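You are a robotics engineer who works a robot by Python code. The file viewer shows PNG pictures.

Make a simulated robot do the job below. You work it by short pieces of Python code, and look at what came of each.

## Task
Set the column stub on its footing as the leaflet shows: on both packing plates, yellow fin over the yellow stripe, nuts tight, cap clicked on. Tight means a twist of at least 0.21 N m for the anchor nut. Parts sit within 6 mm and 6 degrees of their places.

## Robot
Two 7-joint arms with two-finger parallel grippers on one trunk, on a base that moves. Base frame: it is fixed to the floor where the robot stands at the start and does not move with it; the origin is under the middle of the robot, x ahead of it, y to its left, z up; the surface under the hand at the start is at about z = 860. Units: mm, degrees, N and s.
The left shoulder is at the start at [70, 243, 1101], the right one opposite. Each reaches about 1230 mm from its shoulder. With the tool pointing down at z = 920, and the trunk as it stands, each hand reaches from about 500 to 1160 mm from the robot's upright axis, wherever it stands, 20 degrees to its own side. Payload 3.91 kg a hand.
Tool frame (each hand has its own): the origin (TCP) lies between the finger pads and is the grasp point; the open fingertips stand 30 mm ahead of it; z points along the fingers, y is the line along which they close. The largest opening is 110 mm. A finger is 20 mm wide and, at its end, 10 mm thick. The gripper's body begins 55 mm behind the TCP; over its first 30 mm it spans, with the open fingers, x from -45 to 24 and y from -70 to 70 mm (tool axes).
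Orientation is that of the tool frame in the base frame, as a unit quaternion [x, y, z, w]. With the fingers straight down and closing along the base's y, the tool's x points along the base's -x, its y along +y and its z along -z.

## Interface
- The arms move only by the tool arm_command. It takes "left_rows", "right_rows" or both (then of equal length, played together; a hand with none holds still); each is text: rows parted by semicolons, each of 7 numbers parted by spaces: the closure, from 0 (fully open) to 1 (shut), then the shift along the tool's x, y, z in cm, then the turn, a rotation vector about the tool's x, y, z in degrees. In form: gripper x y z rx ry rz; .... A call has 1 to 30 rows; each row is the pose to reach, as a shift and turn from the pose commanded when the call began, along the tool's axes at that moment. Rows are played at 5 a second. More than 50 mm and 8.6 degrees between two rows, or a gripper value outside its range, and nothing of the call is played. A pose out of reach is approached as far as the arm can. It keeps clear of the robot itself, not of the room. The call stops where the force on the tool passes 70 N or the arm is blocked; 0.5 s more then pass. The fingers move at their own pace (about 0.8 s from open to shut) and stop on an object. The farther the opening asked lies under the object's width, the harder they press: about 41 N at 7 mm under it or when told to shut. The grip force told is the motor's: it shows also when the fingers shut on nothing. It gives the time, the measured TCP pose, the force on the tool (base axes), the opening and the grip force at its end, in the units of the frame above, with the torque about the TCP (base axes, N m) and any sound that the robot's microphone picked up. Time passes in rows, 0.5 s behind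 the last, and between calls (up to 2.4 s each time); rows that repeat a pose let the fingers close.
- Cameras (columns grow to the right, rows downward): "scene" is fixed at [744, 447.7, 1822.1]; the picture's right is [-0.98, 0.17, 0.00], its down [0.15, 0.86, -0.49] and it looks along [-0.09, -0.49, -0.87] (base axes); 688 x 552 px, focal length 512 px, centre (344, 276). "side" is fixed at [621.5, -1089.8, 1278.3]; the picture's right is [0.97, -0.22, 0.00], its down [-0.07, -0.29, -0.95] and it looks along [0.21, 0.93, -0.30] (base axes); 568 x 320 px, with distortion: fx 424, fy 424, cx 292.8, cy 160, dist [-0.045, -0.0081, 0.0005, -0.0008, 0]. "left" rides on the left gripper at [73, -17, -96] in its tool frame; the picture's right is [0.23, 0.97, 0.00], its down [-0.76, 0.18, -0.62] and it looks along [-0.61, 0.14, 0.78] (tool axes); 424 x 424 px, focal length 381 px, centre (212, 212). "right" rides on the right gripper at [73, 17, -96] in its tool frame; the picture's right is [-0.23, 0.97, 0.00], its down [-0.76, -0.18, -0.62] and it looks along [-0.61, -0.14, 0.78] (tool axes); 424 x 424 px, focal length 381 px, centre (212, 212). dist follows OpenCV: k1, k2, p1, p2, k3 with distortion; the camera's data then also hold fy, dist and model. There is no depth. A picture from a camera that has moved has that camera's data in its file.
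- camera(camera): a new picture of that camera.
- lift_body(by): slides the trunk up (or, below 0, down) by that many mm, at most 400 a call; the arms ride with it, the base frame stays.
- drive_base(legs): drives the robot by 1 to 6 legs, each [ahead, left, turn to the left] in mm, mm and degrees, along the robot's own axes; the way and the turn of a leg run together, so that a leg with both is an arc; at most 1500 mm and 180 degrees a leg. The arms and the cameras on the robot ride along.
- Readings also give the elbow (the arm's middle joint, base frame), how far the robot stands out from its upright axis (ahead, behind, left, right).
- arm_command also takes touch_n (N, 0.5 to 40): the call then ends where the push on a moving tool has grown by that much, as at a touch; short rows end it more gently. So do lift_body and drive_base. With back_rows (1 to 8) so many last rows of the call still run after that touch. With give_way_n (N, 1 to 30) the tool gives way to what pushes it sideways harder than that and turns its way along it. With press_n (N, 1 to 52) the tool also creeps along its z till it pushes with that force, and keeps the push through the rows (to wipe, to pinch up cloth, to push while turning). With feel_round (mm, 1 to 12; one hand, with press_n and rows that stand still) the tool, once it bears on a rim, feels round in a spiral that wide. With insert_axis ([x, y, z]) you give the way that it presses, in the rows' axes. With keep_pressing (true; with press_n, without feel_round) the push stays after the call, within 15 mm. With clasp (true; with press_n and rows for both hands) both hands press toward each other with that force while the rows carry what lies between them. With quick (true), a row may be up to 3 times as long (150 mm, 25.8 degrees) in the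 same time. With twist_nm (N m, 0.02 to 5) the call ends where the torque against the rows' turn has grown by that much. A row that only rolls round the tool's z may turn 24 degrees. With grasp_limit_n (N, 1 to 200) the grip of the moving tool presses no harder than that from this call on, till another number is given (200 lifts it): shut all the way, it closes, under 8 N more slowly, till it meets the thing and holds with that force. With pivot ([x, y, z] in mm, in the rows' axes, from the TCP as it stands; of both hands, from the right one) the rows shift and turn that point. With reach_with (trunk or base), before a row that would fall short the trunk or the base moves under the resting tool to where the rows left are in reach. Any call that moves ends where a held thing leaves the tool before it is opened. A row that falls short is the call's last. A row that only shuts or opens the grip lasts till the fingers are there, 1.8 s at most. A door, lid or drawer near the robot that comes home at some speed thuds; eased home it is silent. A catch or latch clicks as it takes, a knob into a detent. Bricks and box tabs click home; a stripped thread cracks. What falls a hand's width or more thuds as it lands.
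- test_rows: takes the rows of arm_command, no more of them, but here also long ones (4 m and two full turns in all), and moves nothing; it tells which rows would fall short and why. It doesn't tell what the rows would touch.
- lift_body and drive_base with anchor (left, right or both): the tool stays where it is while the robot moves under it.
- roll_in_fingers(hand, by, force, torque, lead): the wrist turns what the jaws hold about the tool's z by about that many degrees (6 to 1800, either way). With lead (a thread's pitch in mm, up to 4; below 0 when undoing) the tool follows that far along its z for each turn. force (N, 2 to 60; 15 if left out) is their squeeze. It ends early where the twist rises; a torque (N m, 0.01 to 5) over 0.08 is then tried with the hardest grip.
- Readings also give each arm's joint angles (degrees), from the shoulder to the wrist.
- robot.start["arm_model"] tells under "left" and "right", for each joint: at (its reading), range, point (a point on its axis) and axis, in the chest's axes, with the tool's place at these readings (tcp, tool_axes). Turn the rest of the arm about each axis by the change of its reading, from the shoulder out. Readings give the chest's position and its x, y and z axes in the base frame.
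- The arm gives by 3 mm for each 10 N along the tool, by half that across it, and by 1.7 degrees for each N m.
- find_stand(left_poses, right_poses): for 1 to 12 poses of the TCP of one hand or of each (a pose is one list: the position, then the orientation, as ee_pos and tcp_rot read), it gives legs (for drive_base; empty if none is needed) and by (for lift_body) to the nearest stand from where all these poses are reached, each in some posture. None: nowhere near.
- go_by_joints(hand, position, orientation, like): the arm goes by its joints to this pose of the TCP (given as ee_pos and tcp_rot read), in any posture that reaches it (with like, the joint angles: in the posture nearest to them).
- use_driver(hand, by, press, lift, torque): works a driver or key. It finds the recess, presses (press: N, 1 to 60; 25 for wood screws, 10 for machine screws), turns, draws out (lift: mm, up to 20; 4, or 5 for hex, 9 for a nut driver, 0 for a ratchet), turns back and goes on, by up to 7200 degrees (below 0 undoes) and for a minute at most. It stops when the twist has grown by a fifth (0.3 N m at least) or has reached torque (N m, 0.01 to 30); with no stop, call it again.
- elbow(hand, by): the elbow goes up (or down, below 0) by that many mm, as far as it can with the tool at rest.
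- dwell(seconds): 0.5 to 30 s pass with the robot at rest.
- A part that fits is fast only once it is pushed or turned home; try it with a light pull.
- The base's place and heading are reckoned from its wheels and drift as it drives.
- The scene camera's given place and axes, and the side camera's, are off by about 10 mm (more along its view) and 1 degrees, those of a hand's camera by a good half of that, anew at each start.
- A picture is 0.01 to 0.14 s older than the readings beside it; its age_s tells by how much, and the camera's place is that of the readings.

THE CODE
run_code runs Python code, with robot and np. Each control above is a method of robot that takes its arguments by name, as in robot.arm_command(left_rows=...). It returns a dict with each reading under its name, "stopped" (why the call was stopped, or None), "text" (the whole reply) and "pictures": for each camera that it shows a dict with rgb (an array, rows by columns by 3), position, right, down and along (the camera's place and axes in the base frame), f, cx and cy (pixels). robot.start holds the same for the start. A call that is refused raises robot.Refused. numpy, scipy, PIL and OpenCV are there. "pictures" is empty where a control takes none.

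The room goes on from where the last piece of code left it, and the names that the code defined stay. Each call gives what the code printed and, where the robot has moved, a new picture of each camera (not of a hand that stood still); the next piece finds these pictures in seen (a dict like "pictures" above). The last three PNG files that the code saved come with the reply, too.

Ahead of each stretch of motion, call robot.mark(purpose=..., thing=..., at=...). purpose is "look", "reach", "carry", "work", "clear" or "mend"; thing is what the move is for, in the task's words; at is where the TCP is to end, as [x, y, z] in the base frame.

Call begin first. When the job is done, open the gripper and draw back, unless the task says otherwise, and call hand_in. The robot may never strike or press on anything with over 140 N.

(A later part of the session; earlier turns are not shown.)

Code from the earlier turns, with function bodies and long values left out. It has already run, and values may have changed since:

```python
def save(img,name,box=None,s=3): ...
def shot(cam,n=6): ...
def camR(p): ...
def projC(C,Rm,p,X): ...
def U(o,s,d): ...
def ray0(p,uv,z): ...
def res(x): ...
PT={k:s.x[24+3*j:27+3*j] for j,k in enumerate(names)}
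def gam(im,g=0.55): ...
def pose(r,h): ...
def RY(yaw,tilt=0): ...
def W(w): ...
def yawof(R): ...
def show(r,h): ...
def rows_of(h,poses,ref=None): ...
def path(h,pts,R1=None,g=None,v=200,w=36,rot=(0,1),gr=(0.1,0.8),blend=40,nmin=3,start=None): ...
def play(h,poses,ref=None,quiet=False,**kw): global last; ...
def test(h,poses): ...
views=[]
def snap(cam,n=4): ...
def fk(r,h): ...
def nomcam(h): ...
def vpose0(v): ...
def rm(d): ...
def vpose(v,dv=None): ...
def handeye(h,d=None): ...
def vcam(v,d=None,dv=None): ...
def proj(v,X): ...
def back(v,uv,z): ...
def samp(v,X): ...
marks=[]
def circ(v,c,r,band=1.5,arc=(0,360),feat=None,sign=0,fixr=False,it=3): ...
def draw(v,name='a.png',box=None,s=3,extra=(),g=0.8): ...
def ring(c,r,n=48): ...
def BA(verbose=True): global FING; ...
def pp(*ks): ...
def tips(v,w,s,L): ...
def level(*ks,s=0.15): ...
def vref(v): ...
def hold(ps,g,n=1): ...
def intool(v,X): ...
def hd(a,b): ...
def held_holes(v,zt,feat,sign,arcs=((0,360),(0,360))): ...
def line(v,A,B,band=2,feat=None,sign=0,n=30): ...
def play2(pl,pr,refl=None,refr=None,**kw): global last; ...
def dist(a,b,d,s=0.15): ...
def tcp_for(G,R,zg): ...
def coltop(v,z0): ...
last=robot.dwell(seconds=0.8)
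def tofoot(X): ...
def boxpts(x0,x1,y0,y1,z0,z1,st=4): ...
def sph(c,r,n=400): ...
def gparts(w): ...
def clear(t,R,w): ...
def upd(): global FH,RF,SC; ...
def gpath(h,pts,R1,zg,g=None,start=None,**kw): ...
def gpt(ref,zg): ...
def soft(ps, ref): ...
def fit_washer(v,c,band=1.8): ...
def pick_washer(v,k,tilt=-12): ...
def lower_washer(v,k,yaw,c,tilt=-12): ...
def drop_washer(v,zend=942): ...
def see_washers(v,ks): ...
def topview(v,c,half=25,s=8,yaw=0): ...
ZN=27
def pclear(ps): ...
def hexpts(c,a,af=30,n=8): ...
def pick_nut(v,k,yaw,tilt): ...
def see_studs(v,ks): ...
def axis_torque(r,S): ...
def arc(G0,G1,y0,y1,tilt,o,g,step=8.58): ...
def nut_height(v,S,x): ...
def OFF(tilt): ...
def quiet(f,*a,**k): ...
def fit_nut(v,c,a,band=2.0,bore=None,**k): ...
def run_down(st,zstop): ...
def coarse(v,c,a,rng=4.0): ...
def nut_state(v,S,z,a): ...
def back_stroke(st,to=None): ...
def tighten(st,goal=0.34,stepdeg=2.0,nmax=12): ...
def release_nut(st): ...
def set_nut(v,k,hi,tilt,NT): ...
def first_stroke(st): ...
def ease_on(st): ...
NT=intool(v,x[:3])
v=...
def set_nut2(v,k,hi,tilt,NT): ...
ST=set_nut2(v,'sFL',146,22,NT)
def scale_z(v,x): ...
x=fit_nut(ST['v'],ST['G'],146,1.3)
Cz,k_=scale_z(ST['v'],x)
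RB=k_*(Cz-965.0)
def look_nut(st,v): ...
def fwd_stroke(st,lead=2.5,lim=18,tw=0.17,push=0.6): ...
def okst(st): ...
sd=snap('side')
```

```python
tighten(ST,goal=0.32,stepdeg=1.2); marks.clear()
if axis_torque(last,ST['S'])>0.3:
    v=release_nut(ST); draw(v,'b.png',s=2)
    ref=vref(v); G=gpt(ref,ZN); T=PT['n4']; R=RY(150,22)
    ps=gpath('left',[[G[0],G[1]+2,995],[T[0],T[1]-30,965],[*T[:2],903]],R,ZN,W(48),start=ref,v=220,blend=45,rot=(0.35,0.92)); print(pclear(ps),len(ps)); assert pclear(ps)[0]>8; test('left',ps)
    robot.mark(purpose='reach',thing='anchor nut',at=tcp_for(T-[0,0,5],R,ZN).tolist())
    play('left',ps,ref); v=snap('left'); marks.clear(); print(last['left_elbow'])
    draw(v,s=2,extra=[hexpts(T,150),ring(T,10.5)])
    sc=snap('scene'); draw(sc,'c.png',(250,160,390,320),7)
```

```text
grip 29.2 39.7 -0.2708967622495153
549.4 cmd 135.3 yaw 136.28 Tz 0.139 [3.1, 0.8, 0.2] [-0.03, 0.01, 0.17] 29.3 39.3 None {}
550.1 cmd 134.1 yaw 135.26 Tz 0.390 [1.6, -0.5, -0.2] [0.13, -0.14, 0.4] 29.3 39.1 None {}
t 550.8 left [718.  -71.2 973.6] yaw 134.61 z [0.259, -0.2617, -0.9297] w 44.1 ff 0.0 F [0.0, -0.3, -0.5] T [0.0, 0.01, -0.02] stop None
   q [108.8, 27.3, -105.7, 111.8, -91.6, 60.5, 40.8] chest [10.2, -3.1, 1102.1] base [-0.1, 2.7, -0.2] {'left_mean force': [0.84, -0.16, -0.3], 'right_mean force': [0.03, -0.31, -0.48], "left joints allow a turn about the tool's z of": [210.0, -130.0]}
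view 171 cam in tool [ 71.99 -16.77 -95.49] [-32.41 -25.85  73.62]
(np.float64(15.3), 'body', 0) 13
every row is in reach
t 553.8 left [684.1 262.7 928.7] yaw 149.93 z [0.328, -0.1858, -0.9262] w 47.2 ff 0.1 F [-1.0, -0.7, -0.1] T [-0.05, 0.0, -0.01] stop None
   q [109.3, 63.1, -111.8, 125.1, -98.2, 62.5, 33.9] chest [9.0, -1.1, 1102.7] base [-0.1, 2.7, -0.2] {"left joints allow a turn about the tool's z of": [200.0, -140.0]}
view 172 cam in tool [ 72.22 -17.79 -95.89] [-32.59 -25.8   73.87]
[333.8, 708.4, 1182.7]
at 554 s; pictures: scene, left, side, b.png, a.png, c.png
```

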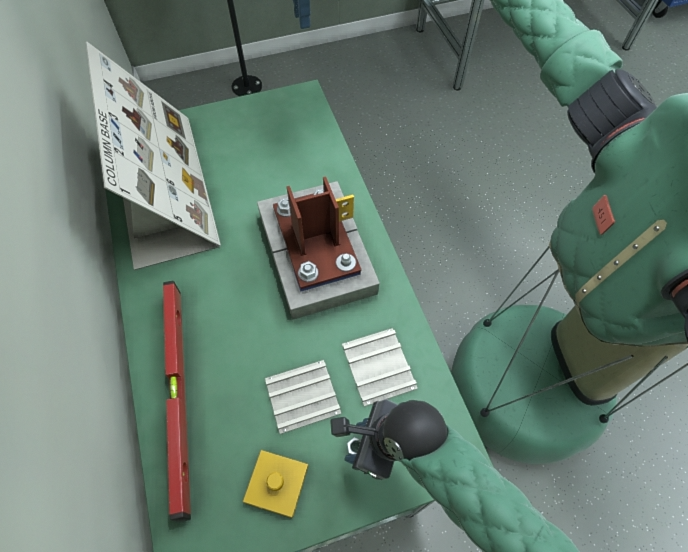

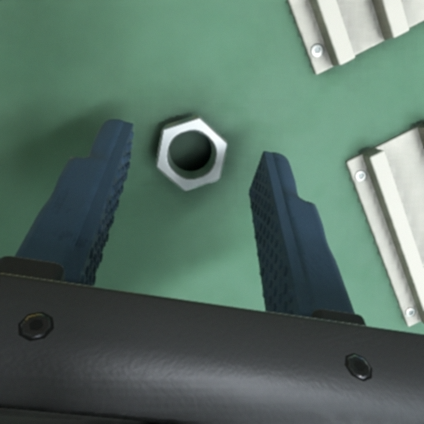

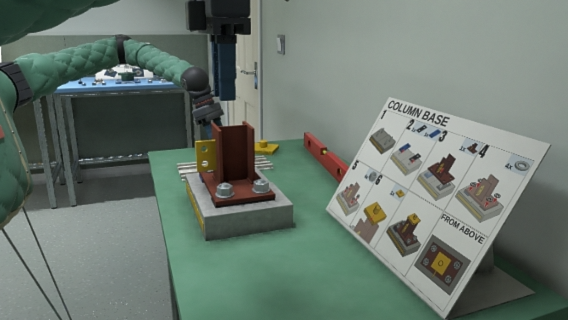

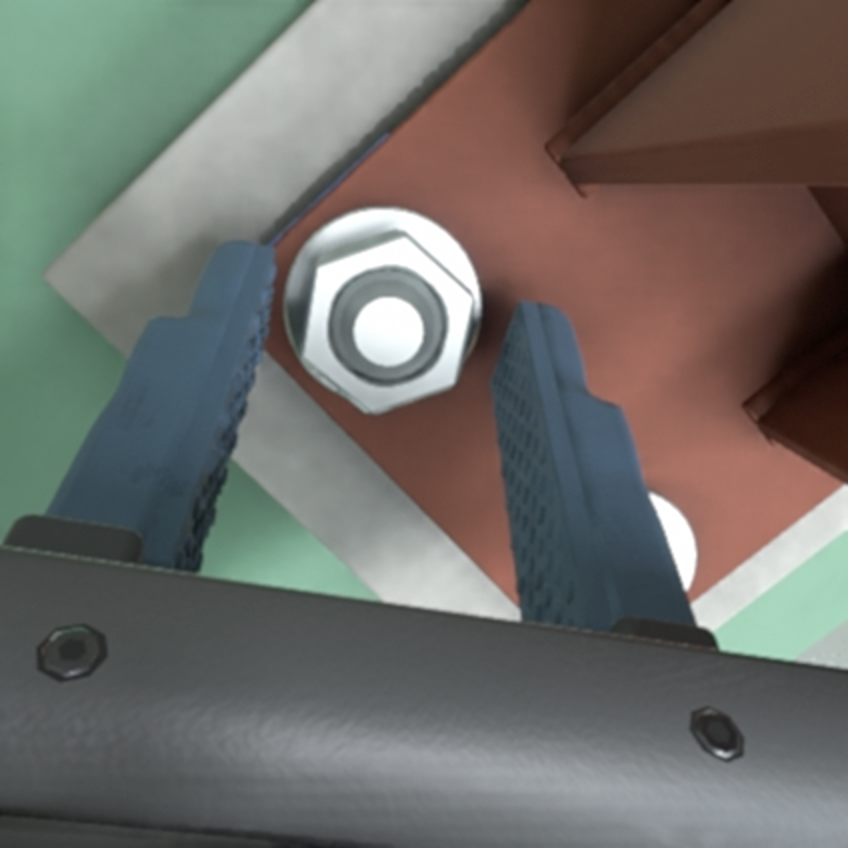

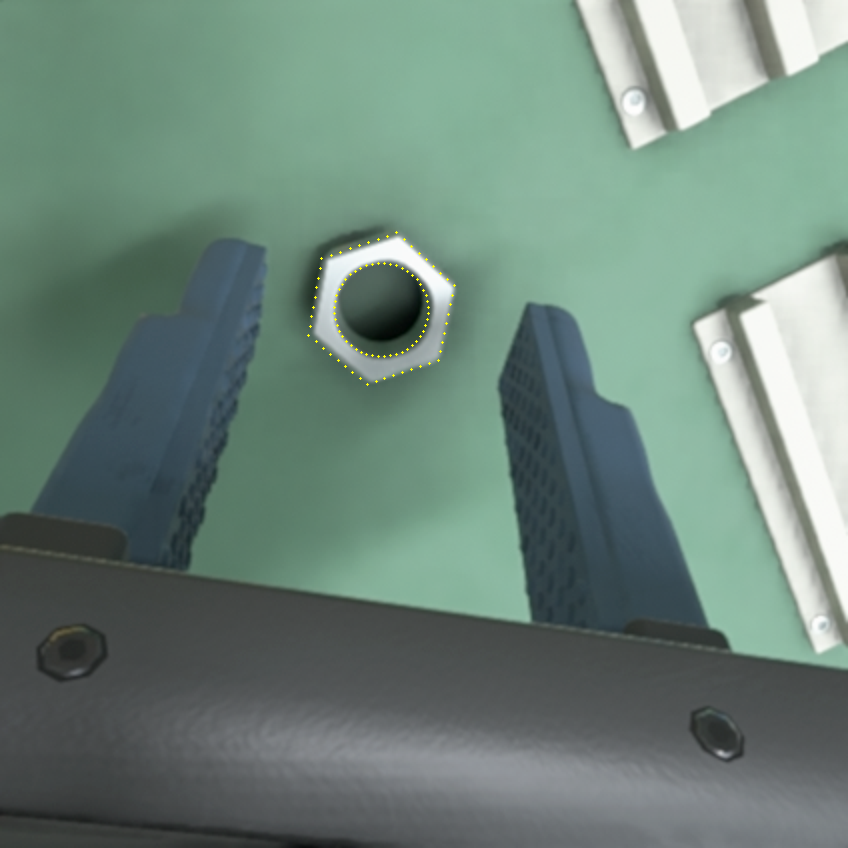

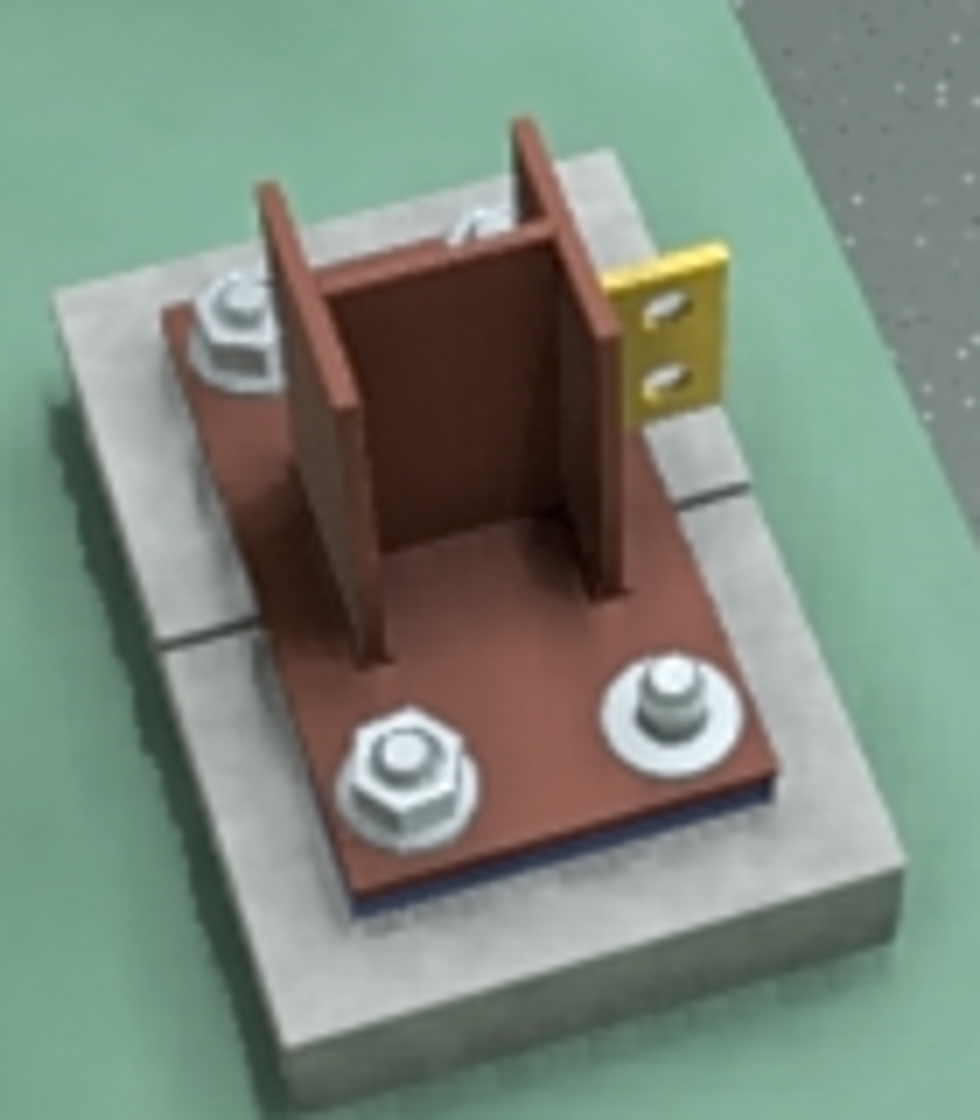

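```python
v=pick_nut(v,'n4',150,22); ref=vref(v); x=fit_nut(v,coarse(v,PT['n4'],150),150,1.3); NT=intool(v,x[:3]); print(NT,OFF(22)); draw(v,'b.png',s=2)
G=gpt(ref,NT); S=PT['sNL']; R=RY(170,22)
ps=gpath('left',[[*G[:2],930],[S[0]+5,S[1]+90,1005],[S[0],S[1]+5,1005],[*S[:2],988]],R,NT,start=ref,v=160,blend=45,rot=(0.2,0.9)); print(pclear(ps),len(ps)); test('left',ps+arc([*S[:2],952],[*S[:2],952],170,50,22,NT,1.0,15))
if abs(last['left_gripper_width']-29.2)<1 and pclear(ps)[0]>6:
    robot.mark(purpose='carry',thing='anchor nut',at=tcp_for([*S[:2],964],R,NT).tolist())
    play('left',soft(ps,ref),ref)
    v=snap('left'); marks.clear(); ref=vref(v); x=fit_nut(v,gpt(ref,NT),170); print(intool(v,x[:3]))
    draw(v,extra=[ring(S,6),PT['fNL'],PT['qFL']])
```

```text
nut [691.88 258.85 875.71 149.95] res 0.36 n 99
[ 0.06  0.02 -0.01  0.   -0.    0.  ]
nut [691.96 258.88 875.72 149.92] res 0.37 n 99
t 555.9 left [683.6 264.8 896.3] yaw 149.88 z [0.3233, -0.1886, -0.9273] w 29.2 ff 40.5 F [-1.0, -1.0, 1.3] T [-0.03, 0.02, -0.03] stop None
   q [107.5, 62.7, -113.8, 125.0, -101.0, 60.0, 34.9] chest [7.7, -1.0, 1102.8] base [-0.1, 2.7, -0.2] {'left_mean force': [-0.42, 0.14, 0.33], 'right_mean force': [-0.24, -0.06, -0.05], "left joints allow a turn about the tool's z of": [210.0, -140.0]}
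view 174 cam in tool [ 73.6  -16.63 -96.16] [-32.56 -25.89  73.67]
nut [692.13 259.87 875.72 151.13] res 0.36 n 75
[ 1.14 -0.21 22.97] [ 1.87  0.   22.36]
(np.float64(14.1), 'fing', 17) 18
every row is in reach
t 560.2 left [ 635.1  -90.7 1007.8] yaw 169.60 z [0.3629, -0.0666, -0.9295] w 29.2 ff 40.8 F [0.2, -0.5, -0.2] T [-0.03, 0.01, -0.01] stop None
   q [114.2, 22.3, -104.1, 120.0, -95.5, 73.4, 88.6] chest [10.0, -3.1, 1102.4] base [-0.1, 2.7, -0.2] {"left joints allow a turn about the tool's z of": [260.0, -80.0]}
view 175 cam in tool [ 73.74 -17.62 -96.72] [-32.43 -25.68  73.76]
nut [645.23 -91.78 987.4  169.34] res 0.42 n 76
[ 1.3  -0.45 23.03]
at 560 s; pictures: scene, left, side, b.png, a.png
```

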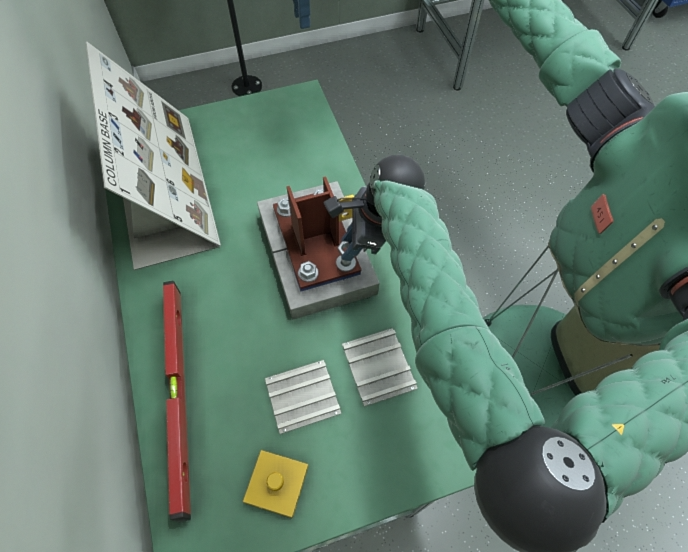

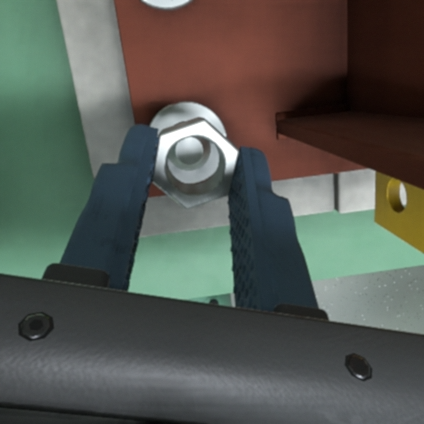

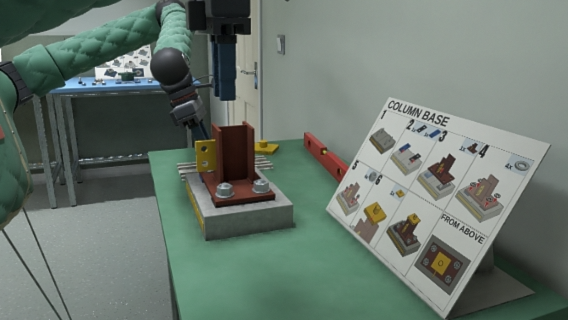

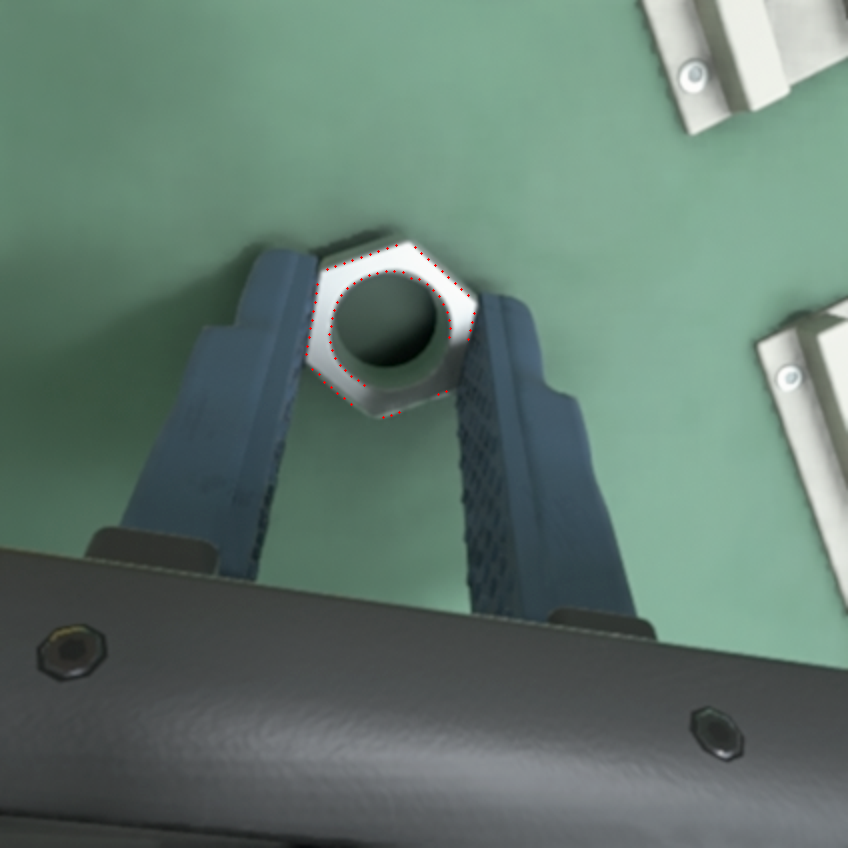

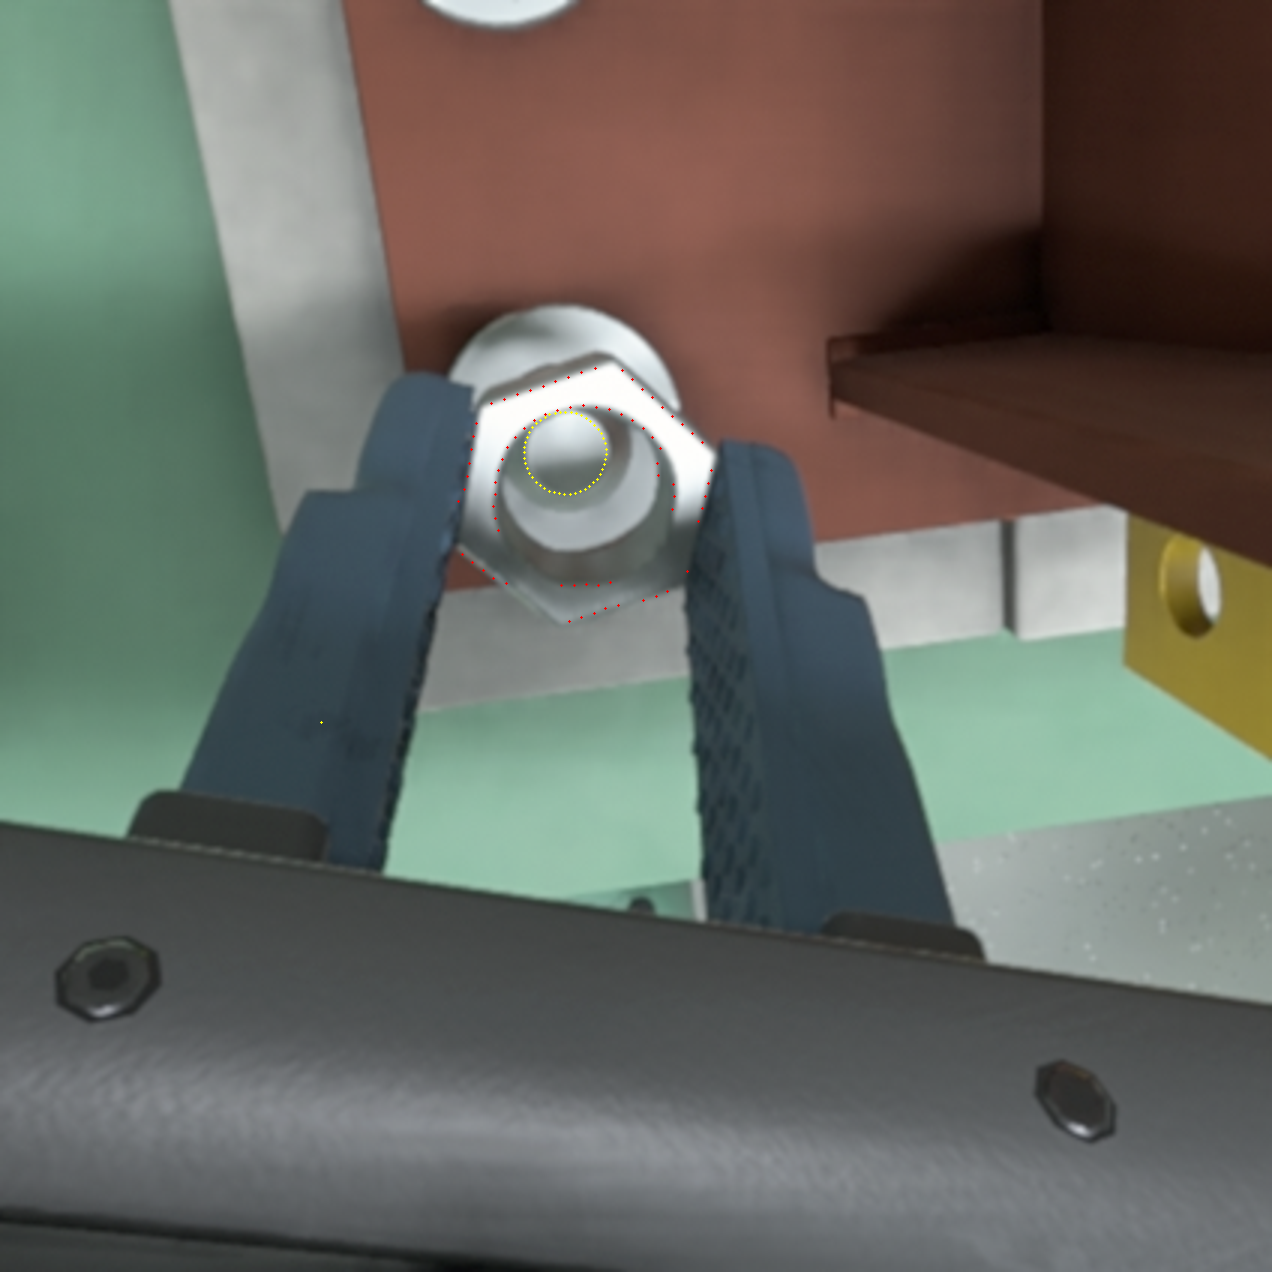

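```python
ST=set_nut2(v,'sNL',170,22,NT); draw(ST['v'],'b.png',s=2,extra=[ring(ST['S'],6)])
if abs(ST['G'][2]-964.8)<1.4:
    x=fit_nut(ST['v'],ST['G'],170,1.3); Cz,k_=scale_z(ST['v'],x); RB=k_*(Cz-ST['G'][2]); print(RB)
    first_stroke(ST); back_stroke(ST)
    for i in range(2):
        if okst(ST) and not fwd_stroke(ST,push=1.5): back_stroke(ST)
        else: break
    draw(ST['v'],s=2)
```

```text
nut [645.25 -91.78 987.4  169.29] res 0.40 n 76
(np.float64(13.8), 'fing', 0)
t 562.6 left [636.1 -88.9 985.4] yaw 170.15 z [0.3686, -0.0671, -0.9271] w 29.2 ff 41.6 F [-3.7, -0.4, 2.1] T [-0.03, 0.09, -0.01] stop stopped in row 10 (left hand): the force on the tool changed by as much as was asked; the commanded pose now lies on the row's line, as far along as the tool got
   q [112.7, 22.1, -105.2, 120.3, -98.0, 72.9, 90.1] chest [8.3, -4.3, 1101.2] base [-0.1, 2.7, -0.2] {"left joints allow a turn about the tool's z of": [260.0, -80.0], 'stopped in row 10 (left hand)': "the force on the tool changed by as much as was asked; the commanded pose now lies on the row's line, as far along as the tool got"}
view 176 cam in tool [ 73.21 -18.76 -96.03] [-32.41 -25.74  73.8 ]
nut [646.11 -89.53 964.64 170.79] res 0.37 n 72
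G [646.21 -89.43 964.64] [646.46 -90.71 958.37] [ 1.16 -0.23 22.98]
nut [646.11 -89.53 964.64 170.79] res 0.37 n 72
11.09799270082575
(np.float64(13.2), 'body', 14)
t 566.0 left [651.6 -82.9 984.1] yaw 50.56 z [-0.2418, -0.2922, -0.9253] w 29.2 ff 41.2 F [-1.8, -0.4, 7.0] T [0.04, 0.26, -0.01] stop None
   q [98.1, 27.7, -92.6, 107.4, -65.8, 74.8, -52.5] chest [8.5, -4.1, 1102.3] base [-0.1, 2.7, -0.2] {"left joints allow a turn about the tool's z of": [120.0, -270.0]}
Tz 0.0020051170434734183 [560.1, 461.7, 1169.8]
back t 570.5 z 963.08 (exp 964.07) err [-0.41  1.11  0.73] dyaw 0.1 F [-0.9, -0.7, 0.6]
turn 2 t 574.9 170.0->49.9 w 29.7/29.6 Tz 0.03->0.03 F [0.1, -0.9, 0.2] [-4.2, -0.4, 4.3] T [-0.01, 0.17, -0.01] None {}
back t 579.3 z 963.04 (exp 963.24) err [-0.87  0.21 -0.01] dyaw -0.5 F [-0.5, 0.6, -0.6]
turn 3 t 583.6 170.0->50.3 w 29.9/29.8 Tz 0.03->0.02 F [-1.4, -0.9, 0.1] [0.7, -2.0, 3.7] T [-0.01, 0.16, 0.04] None {}
back t 588.1 z 962.17 (exp 962.40) err [-0.87  0.7   0.71] dyaw -0.7 F [0.3, -0.2, 0.1]
at 588 s; pictures: scene, left, side, b.png, a.png
```

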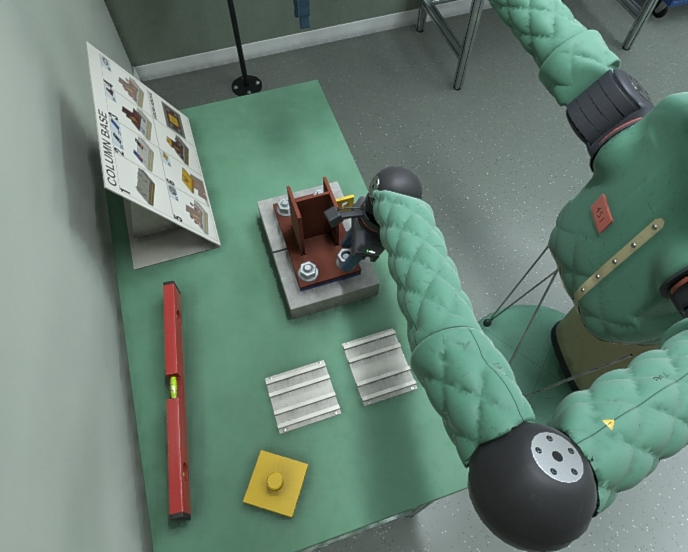

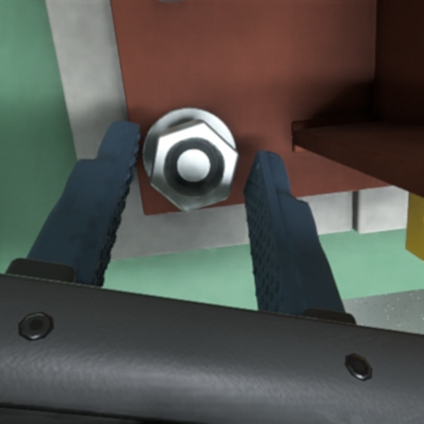

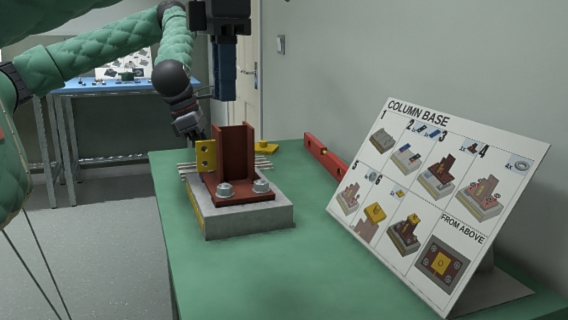

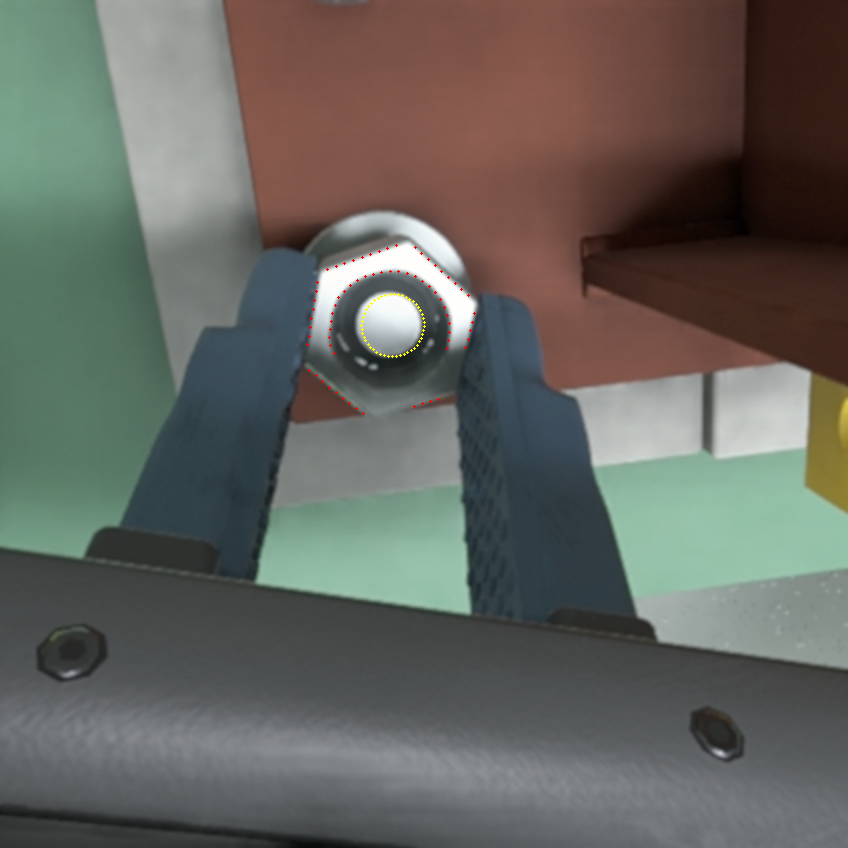

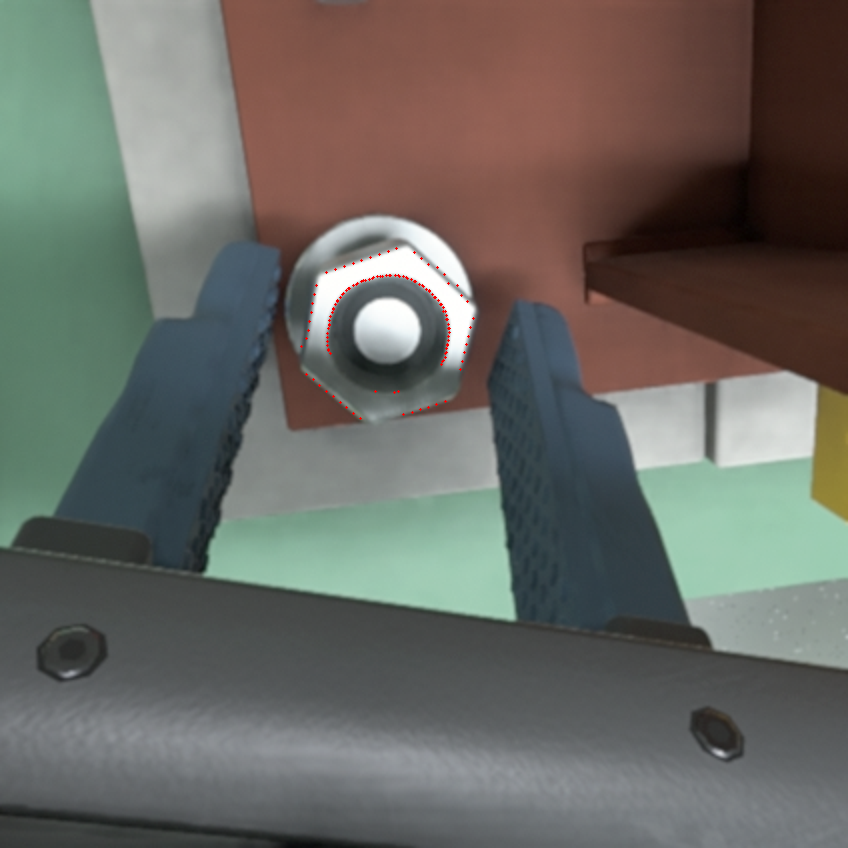

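```python
r_=run_down(ST,950.5); print(r_,ST['bias'],ST['end'],ST['z'])
if r_=='stop' and ST['z']<952.8: tighten(ST,goal=0.32,stepdeg=1.2)
marks.clear(); draw(ST['v'],s=2)
pp('c1','c2','c3','c4','knob'); print([hd(PT[a],PT[b]) for a,b in (('c1','c2'),('c2','c3'),('c3','c4'),('c4','c1'))])
draw(views[48],'b.png',(290,160,424,340),7,g=0.6); draw(views[43],'c.png',(215,245,424,345),6,g=0.6)
```

```text
turn 4 t 592.5 170.0->50.1 w 29.8/29.7 Tz 0.03->0.02 F [2.2, -1.8, 2.1] [3.8, -3.0, 0.7] T [-0.04, -0.15, 0.07] None {}
back t 596.6 z 961.33 (exp 961.57) err [ 0.11 -0.57 -0.14] dyaw 0.1 F [-0.7, -0.6, -0.6]
turn 5 t 601.0 170.0->50.0 w 29.6/29.5 Tz -0.03->-0.02 F [-1.3, 0.1, 1.4] [0.8, 2.7, 0.1] T [0.25, -0.01, -0.03] None {}
back t 604.6 z 960.70 (exp 960.74) err [-0.64  0.93  0.14] dyaw 0.3 F [0.5, -0.7, -0.2]
turn 6 t 609.2 170.0->50.2 w 29.6/29.6 Tz 0.02->0.03 F [-0.7, -0.4, 2.0] [4.3, 0.0, 0.5] T [0.01, -0.09, 0.07] None {}
back t 613.2 z 958.79 (exp 959.90) err [-0.66 -0.4   1.32] dyaw 0.1 F [-0.8, 0.3, 0.6]
turn 7 t 617.6 170.0->50.2 w 29.6/29.6 Tz 0.02->0.02 F [2.5, -1.2, 1.9] [4.2, -0.5, 0.3] T [0.13, 0.01, 0.06] None {}
back t 621.9 z 958.23 (exp 959.07) err [ 0.53  0.56 -1.21] dyaw 0.2 F [0.3, 0.2, -0.3]
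turn 8 t 626.2 170.0->50.3 w 29.8/29.7 Tz -0.01->0.02 F [-1.9, -1.1, 0.5] [-1.7, -3.2, 2.7] T [-0.01, 0.17, 0.03] None {}
back t 630.7 z 957.90 (exp 958.24) err [-0.02  0.42  0.22] dyaw 0.1 F [-1.0, -0.2, 0.0]
turn 9 t 635.8 170.0->50.4 w 29.8/29.8 Tz 0.02->-0.01 F [-1.3, -2.1, 0.0] [-0.5, 3.7, 3.5] T [0.08, 0.15, -0.04] None {}
back t 640.5 z 958.57 (exp 957.40) err [-0.89 -0.39 -1.38] dyaw 1.0 F [0.6, 0.2, -0.4]
turn 10 t 645.0 170.0->50.4 w 29.6/29.6 Tz -0.00->-0.01 F [-0.6, -1.6, 0.0] [0.8, -0.7, 3.5] T [0.05, 0.16, 0.0] None {}
back t 648.7 z 956.78 (exp 956.57) err [-0.2   0.35  1.04] dyaw 0.7 F [-0.6, 0.1, 0.2]
turn 11 t 653.1 170.0->50.1 w 29.6/29.6 Tz 0.04->0.05 F [-0.8, -1.3, 1.4] [0.8, 1.9, 1.4] T [0.02, -0.02, 0.04] None {}
back t 656.8 z 956.15 (exp 955.74) err [ 0.64 -0.07  1.2 ] dyaw 1.1 F [0.3, 0.7, -0.5]
turn 12 t 661.5 170.0->50.5 w 29.6/29.6 Tz 0.01->0.03 F [-1.3, -1.9, 0.4] [-0.1, -2.5, 1.6] T [-0.04, 0.05, 0.04] None {}
back t 665.2 z 955.83 (exp 954.90) err [ 0.02 -0.63 -1.1 ] dyaw 1.2 F [-0.2, 0.1, 0.0]
turn 13 t 669.7 170.0->50.3 w 29.6/29.6 Tz 0.00->-0.02 F [-0.8, -0.9, 1.2] [-0.1, 0.7, 1.9] T [0.12, 0.03, -0.02] None {}
back t 673.5 z 954.30 (exp 954.07) err [ 0.13 -1.59  0.44] dyaw -1.4 F [0.0, -0.5, -0.2]
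turn 14 t 678.0 170.0->50.1 w 30.1/29.6 Tz -0.03->0.02 F [-0.3, 4.4, 0.7] [-2.3, 2.4, 1.0] T [0.2, 0.2, -0.01] None {}
back t 681.7 z 953.80 (exp 953.24) err [0.36 0.69 0.57] dyaw -1.8 F [0.2, -0.1, 0.2]
turn 15 t 686.1 170.0->50.4 w 29.6/29.5 Tz -0.05->0.06 F [-1.5, 2.2, 1.0] [-3.5, 1.7, 1.8] T [0.13, 0.0, 0.02] None {}
back t 689.8 z 953.46 (exp 952.40) err [-0.41 -0.85 -0.51] dyaw 0.4 F [0.3, -0.1, -0.4]
turn 16 t 692.2 170.0->158.5 w 29.7/29.8 Tz 0.05->-0.03 F [-0.5, 2.0, 0.2] [2.6, 1.8, 1.4] T [0.2, -0.08, 0.0] stopped in row 3 (left hand): the torque grew by the amount asked; the commanded pose is now the measured one {}
stop [0. 0. 0.] [0.36 0.1  0.  ] 952.323569206273
grip 29.2 39.2 -0.2910944858832163
693.3 cmd 157.3 yaw 158.08 Tz 0.328 [3.6, -0.1, 0.1] [-0.08, -0.16, 0.34] 29.1 39.2 None {}
c1 [861.   233.78 872.98] +- [0.61 0.5  0.68]
c2 [781.36 271.41 872.91] +- [0.65 0.74 0.69]
c3 [820.49 352.62 872.97] +- [0.77 0.67 0.7 ]
c4 [900.43 313.48 873.  ] +- [0.71 0.65 0.69]
knob [839.83 293.34 894.14] +- [0.88 0.63 1.5 ]
[(np.float64(154.70635376990455), np.float64(88.08050197906957)), (np.float64(64.27123706531812), np.float64(90.14170222274484)), (np.float64(-26.088321305735782), np.float64(89.00055405067006)), (np.float64(-116.32212458398006), np.float64(88.91905691947895))]
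at 693 s; pictures: scene, left, side, a.png, b.png, c.png
```

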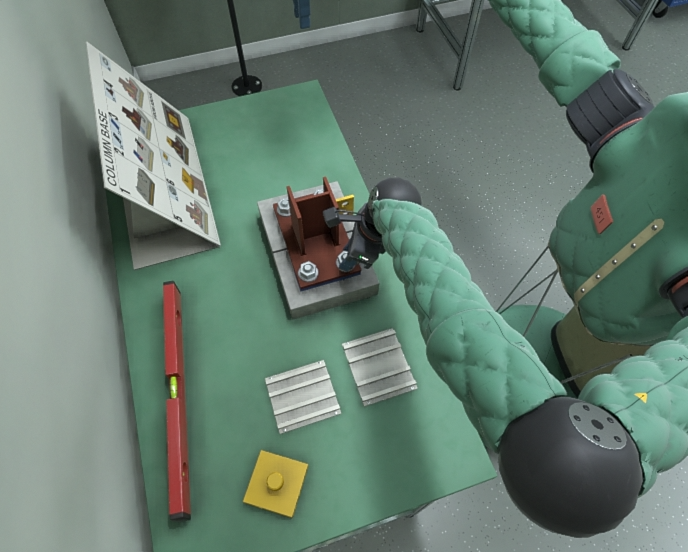

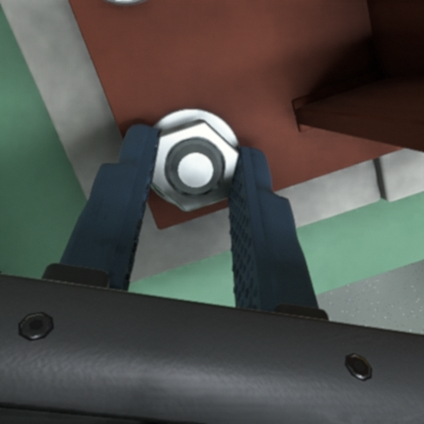

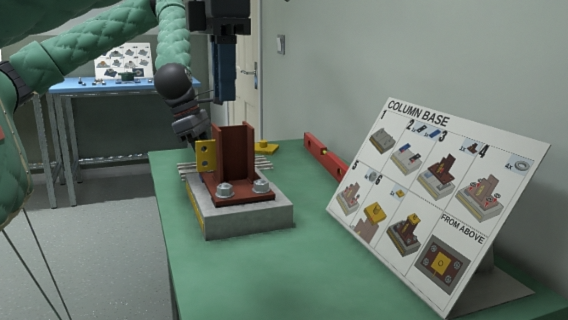

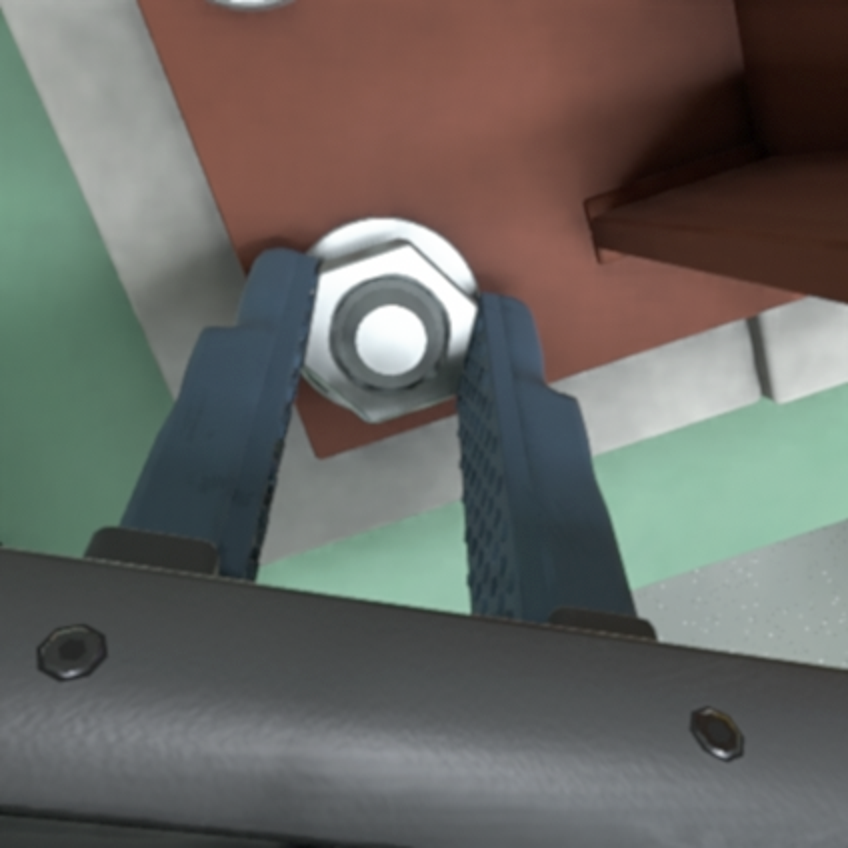

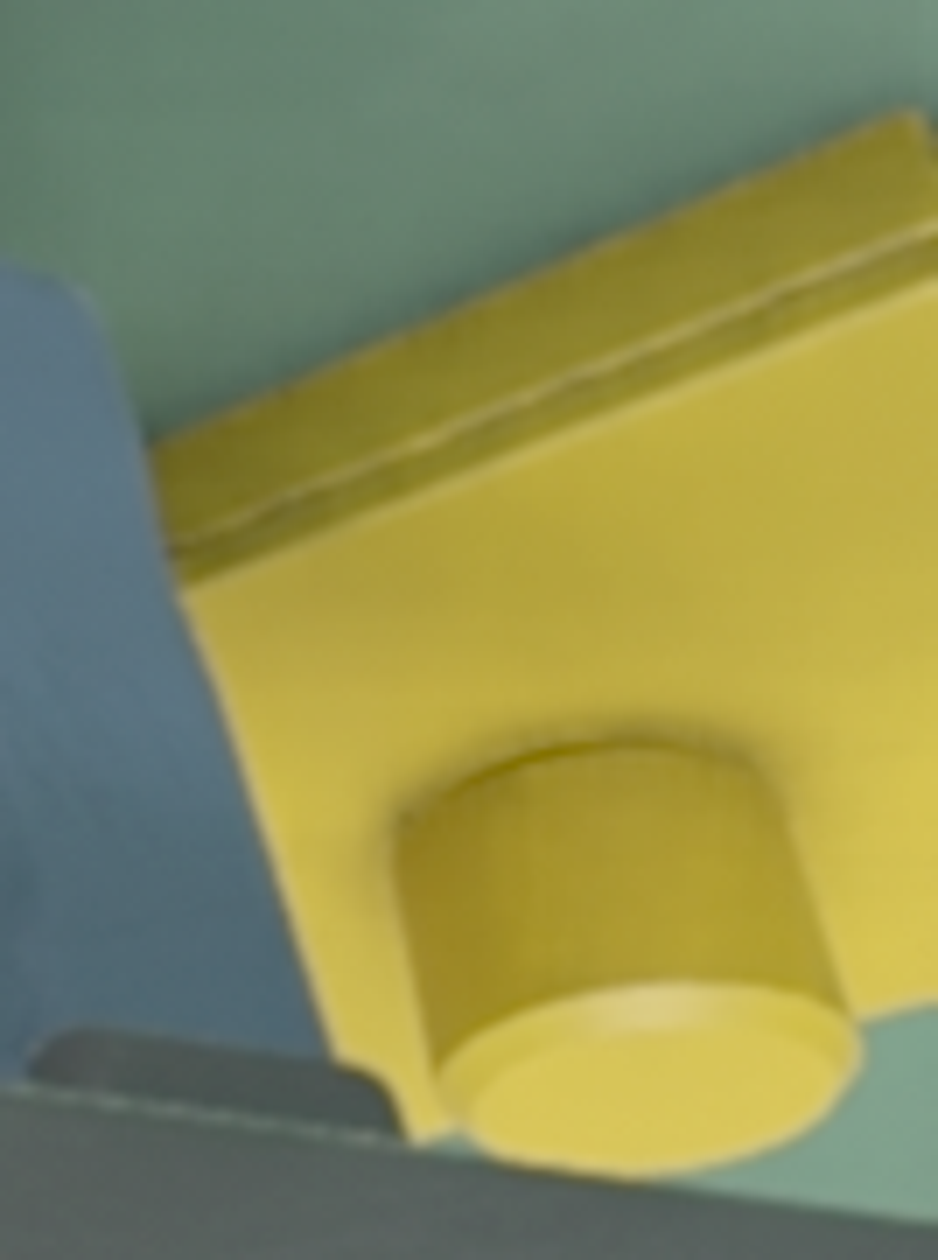

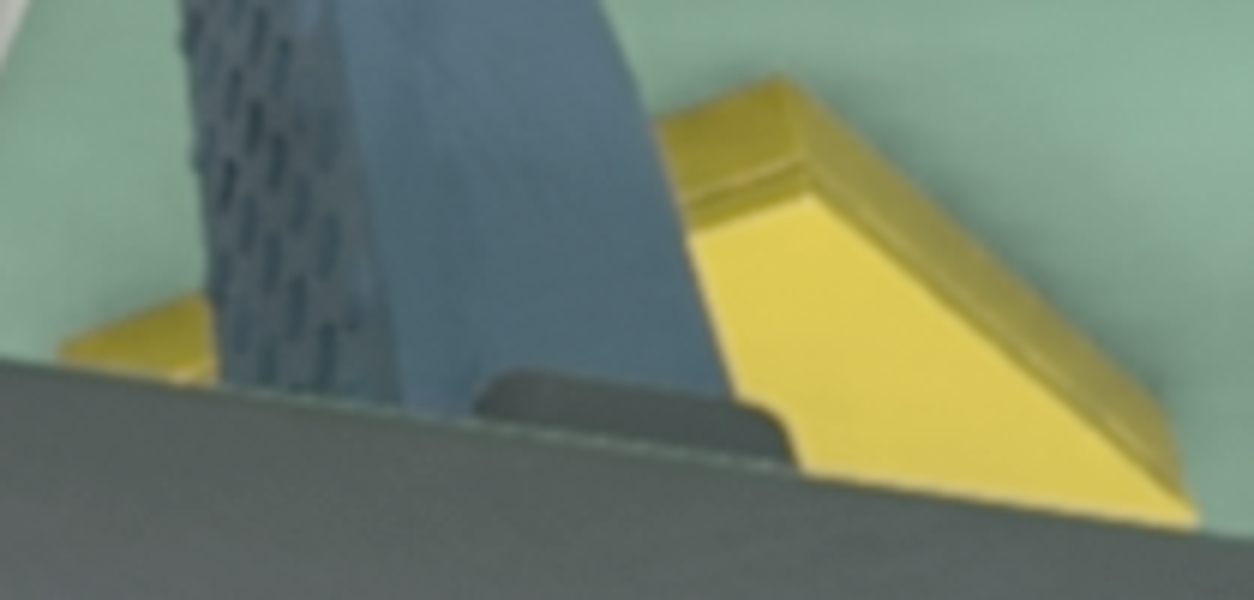

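```python
v=release_nut(ST); draw(v,'b.png',s=2)
ref=vref(v); G=gpt(ref,ZN); T=np.mean([PT[k] for k in ['c1','c2','c3','c4']],0); R=RY(154.2,0)
ps=gpath('left',[[G[0]-2,G[1]+2,995],[G[0]+10,G[1]+70,1005],[T[0],T[1]-10,975],[*T[:2],925]],R,ZN,W(44),start=ref,v=220,blend=45,rot=(0.35,0.92)); print(pclear(ps),pclear(ps[2:]),len(ps)); assert pclear(ps)[0]>7; test('left',ps)
robot.mark(purpose='reach',thing='cap',at=[float(T[0]),float(T[1]),907])
play('left',ps,ref); v=snap('left'); marks.clear(); print(last['left_elbow'])
def sq(c,a,s,n=20):
    V=np.array([[np.cos(t),np.sin(t),0] for t in np.radians(a+45+90*np.arange(5))])*s/2**.5
    return np.array(c)+np.vstack([V[i]+(V[i+1]-V[i])*u for i in range(4) for u in np.arange(n)/n])
draw(v,extra=[sq(T,64.2,89),ring([*T[:2],893],13)])
sc=snap('scene'); draw(sc,'c.png',(250,160,390,320),7)
```

```text
t 694.9 left [636.4 -86.6 972.8] yaw 157.61 z [0.3486, -0.1392, -0.9269] w 44.4 ff 0.1 F [0.5, 0.1, 0.2] T [-0.02, 0.02, 0.01] stop None
   q [120.2, 20.9, -114.5, 121.2, -95.3, 59.5, 79.0] chest [10.2, -3.1, 1101.1] base [-0.1, 2.7, -0.2] {'left_mean force': [0.5, 0.42, -0.03], 'right_mean force': [0.3, 0.32, 0.06], "left joints allow a turn about the tool's z of": [250.0, -90.0]}
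view 208 cam in tool [ 72.35 -17.36 -96.31] [-32.41 -25.79  73.84]
(np.float64(11.7), 'fing', 0) (np.float64(22.4), 'fing', 0) 16
every row is in reach
t 698.5 left [841.8 294.  953.2] yaw 154.23 z [0.0015, -0.0024, -1.0] w 44.4 ff 0.1 F [-0.5, -0.4, 0.6] T [-0.01, 0.0, -0.03] stop None
   q [115.5, 44.3, -121.8, 94.0, -72.8, 75.4, 16.8] chest [8.9, -0.1, 1101.1] base [-0.1, 2.7, -0.2] {"left joints allow a turn about the tool's z of": [190.0, -160.0]}
view 209 cam in tool [ 71.89 -16.79 -95.25] [-32.47 -25.65  73.82]
[446.0, 599.0, 1258.8]
at 699 s; pictures: scene, left, side, b.png, a.png, c.png
```

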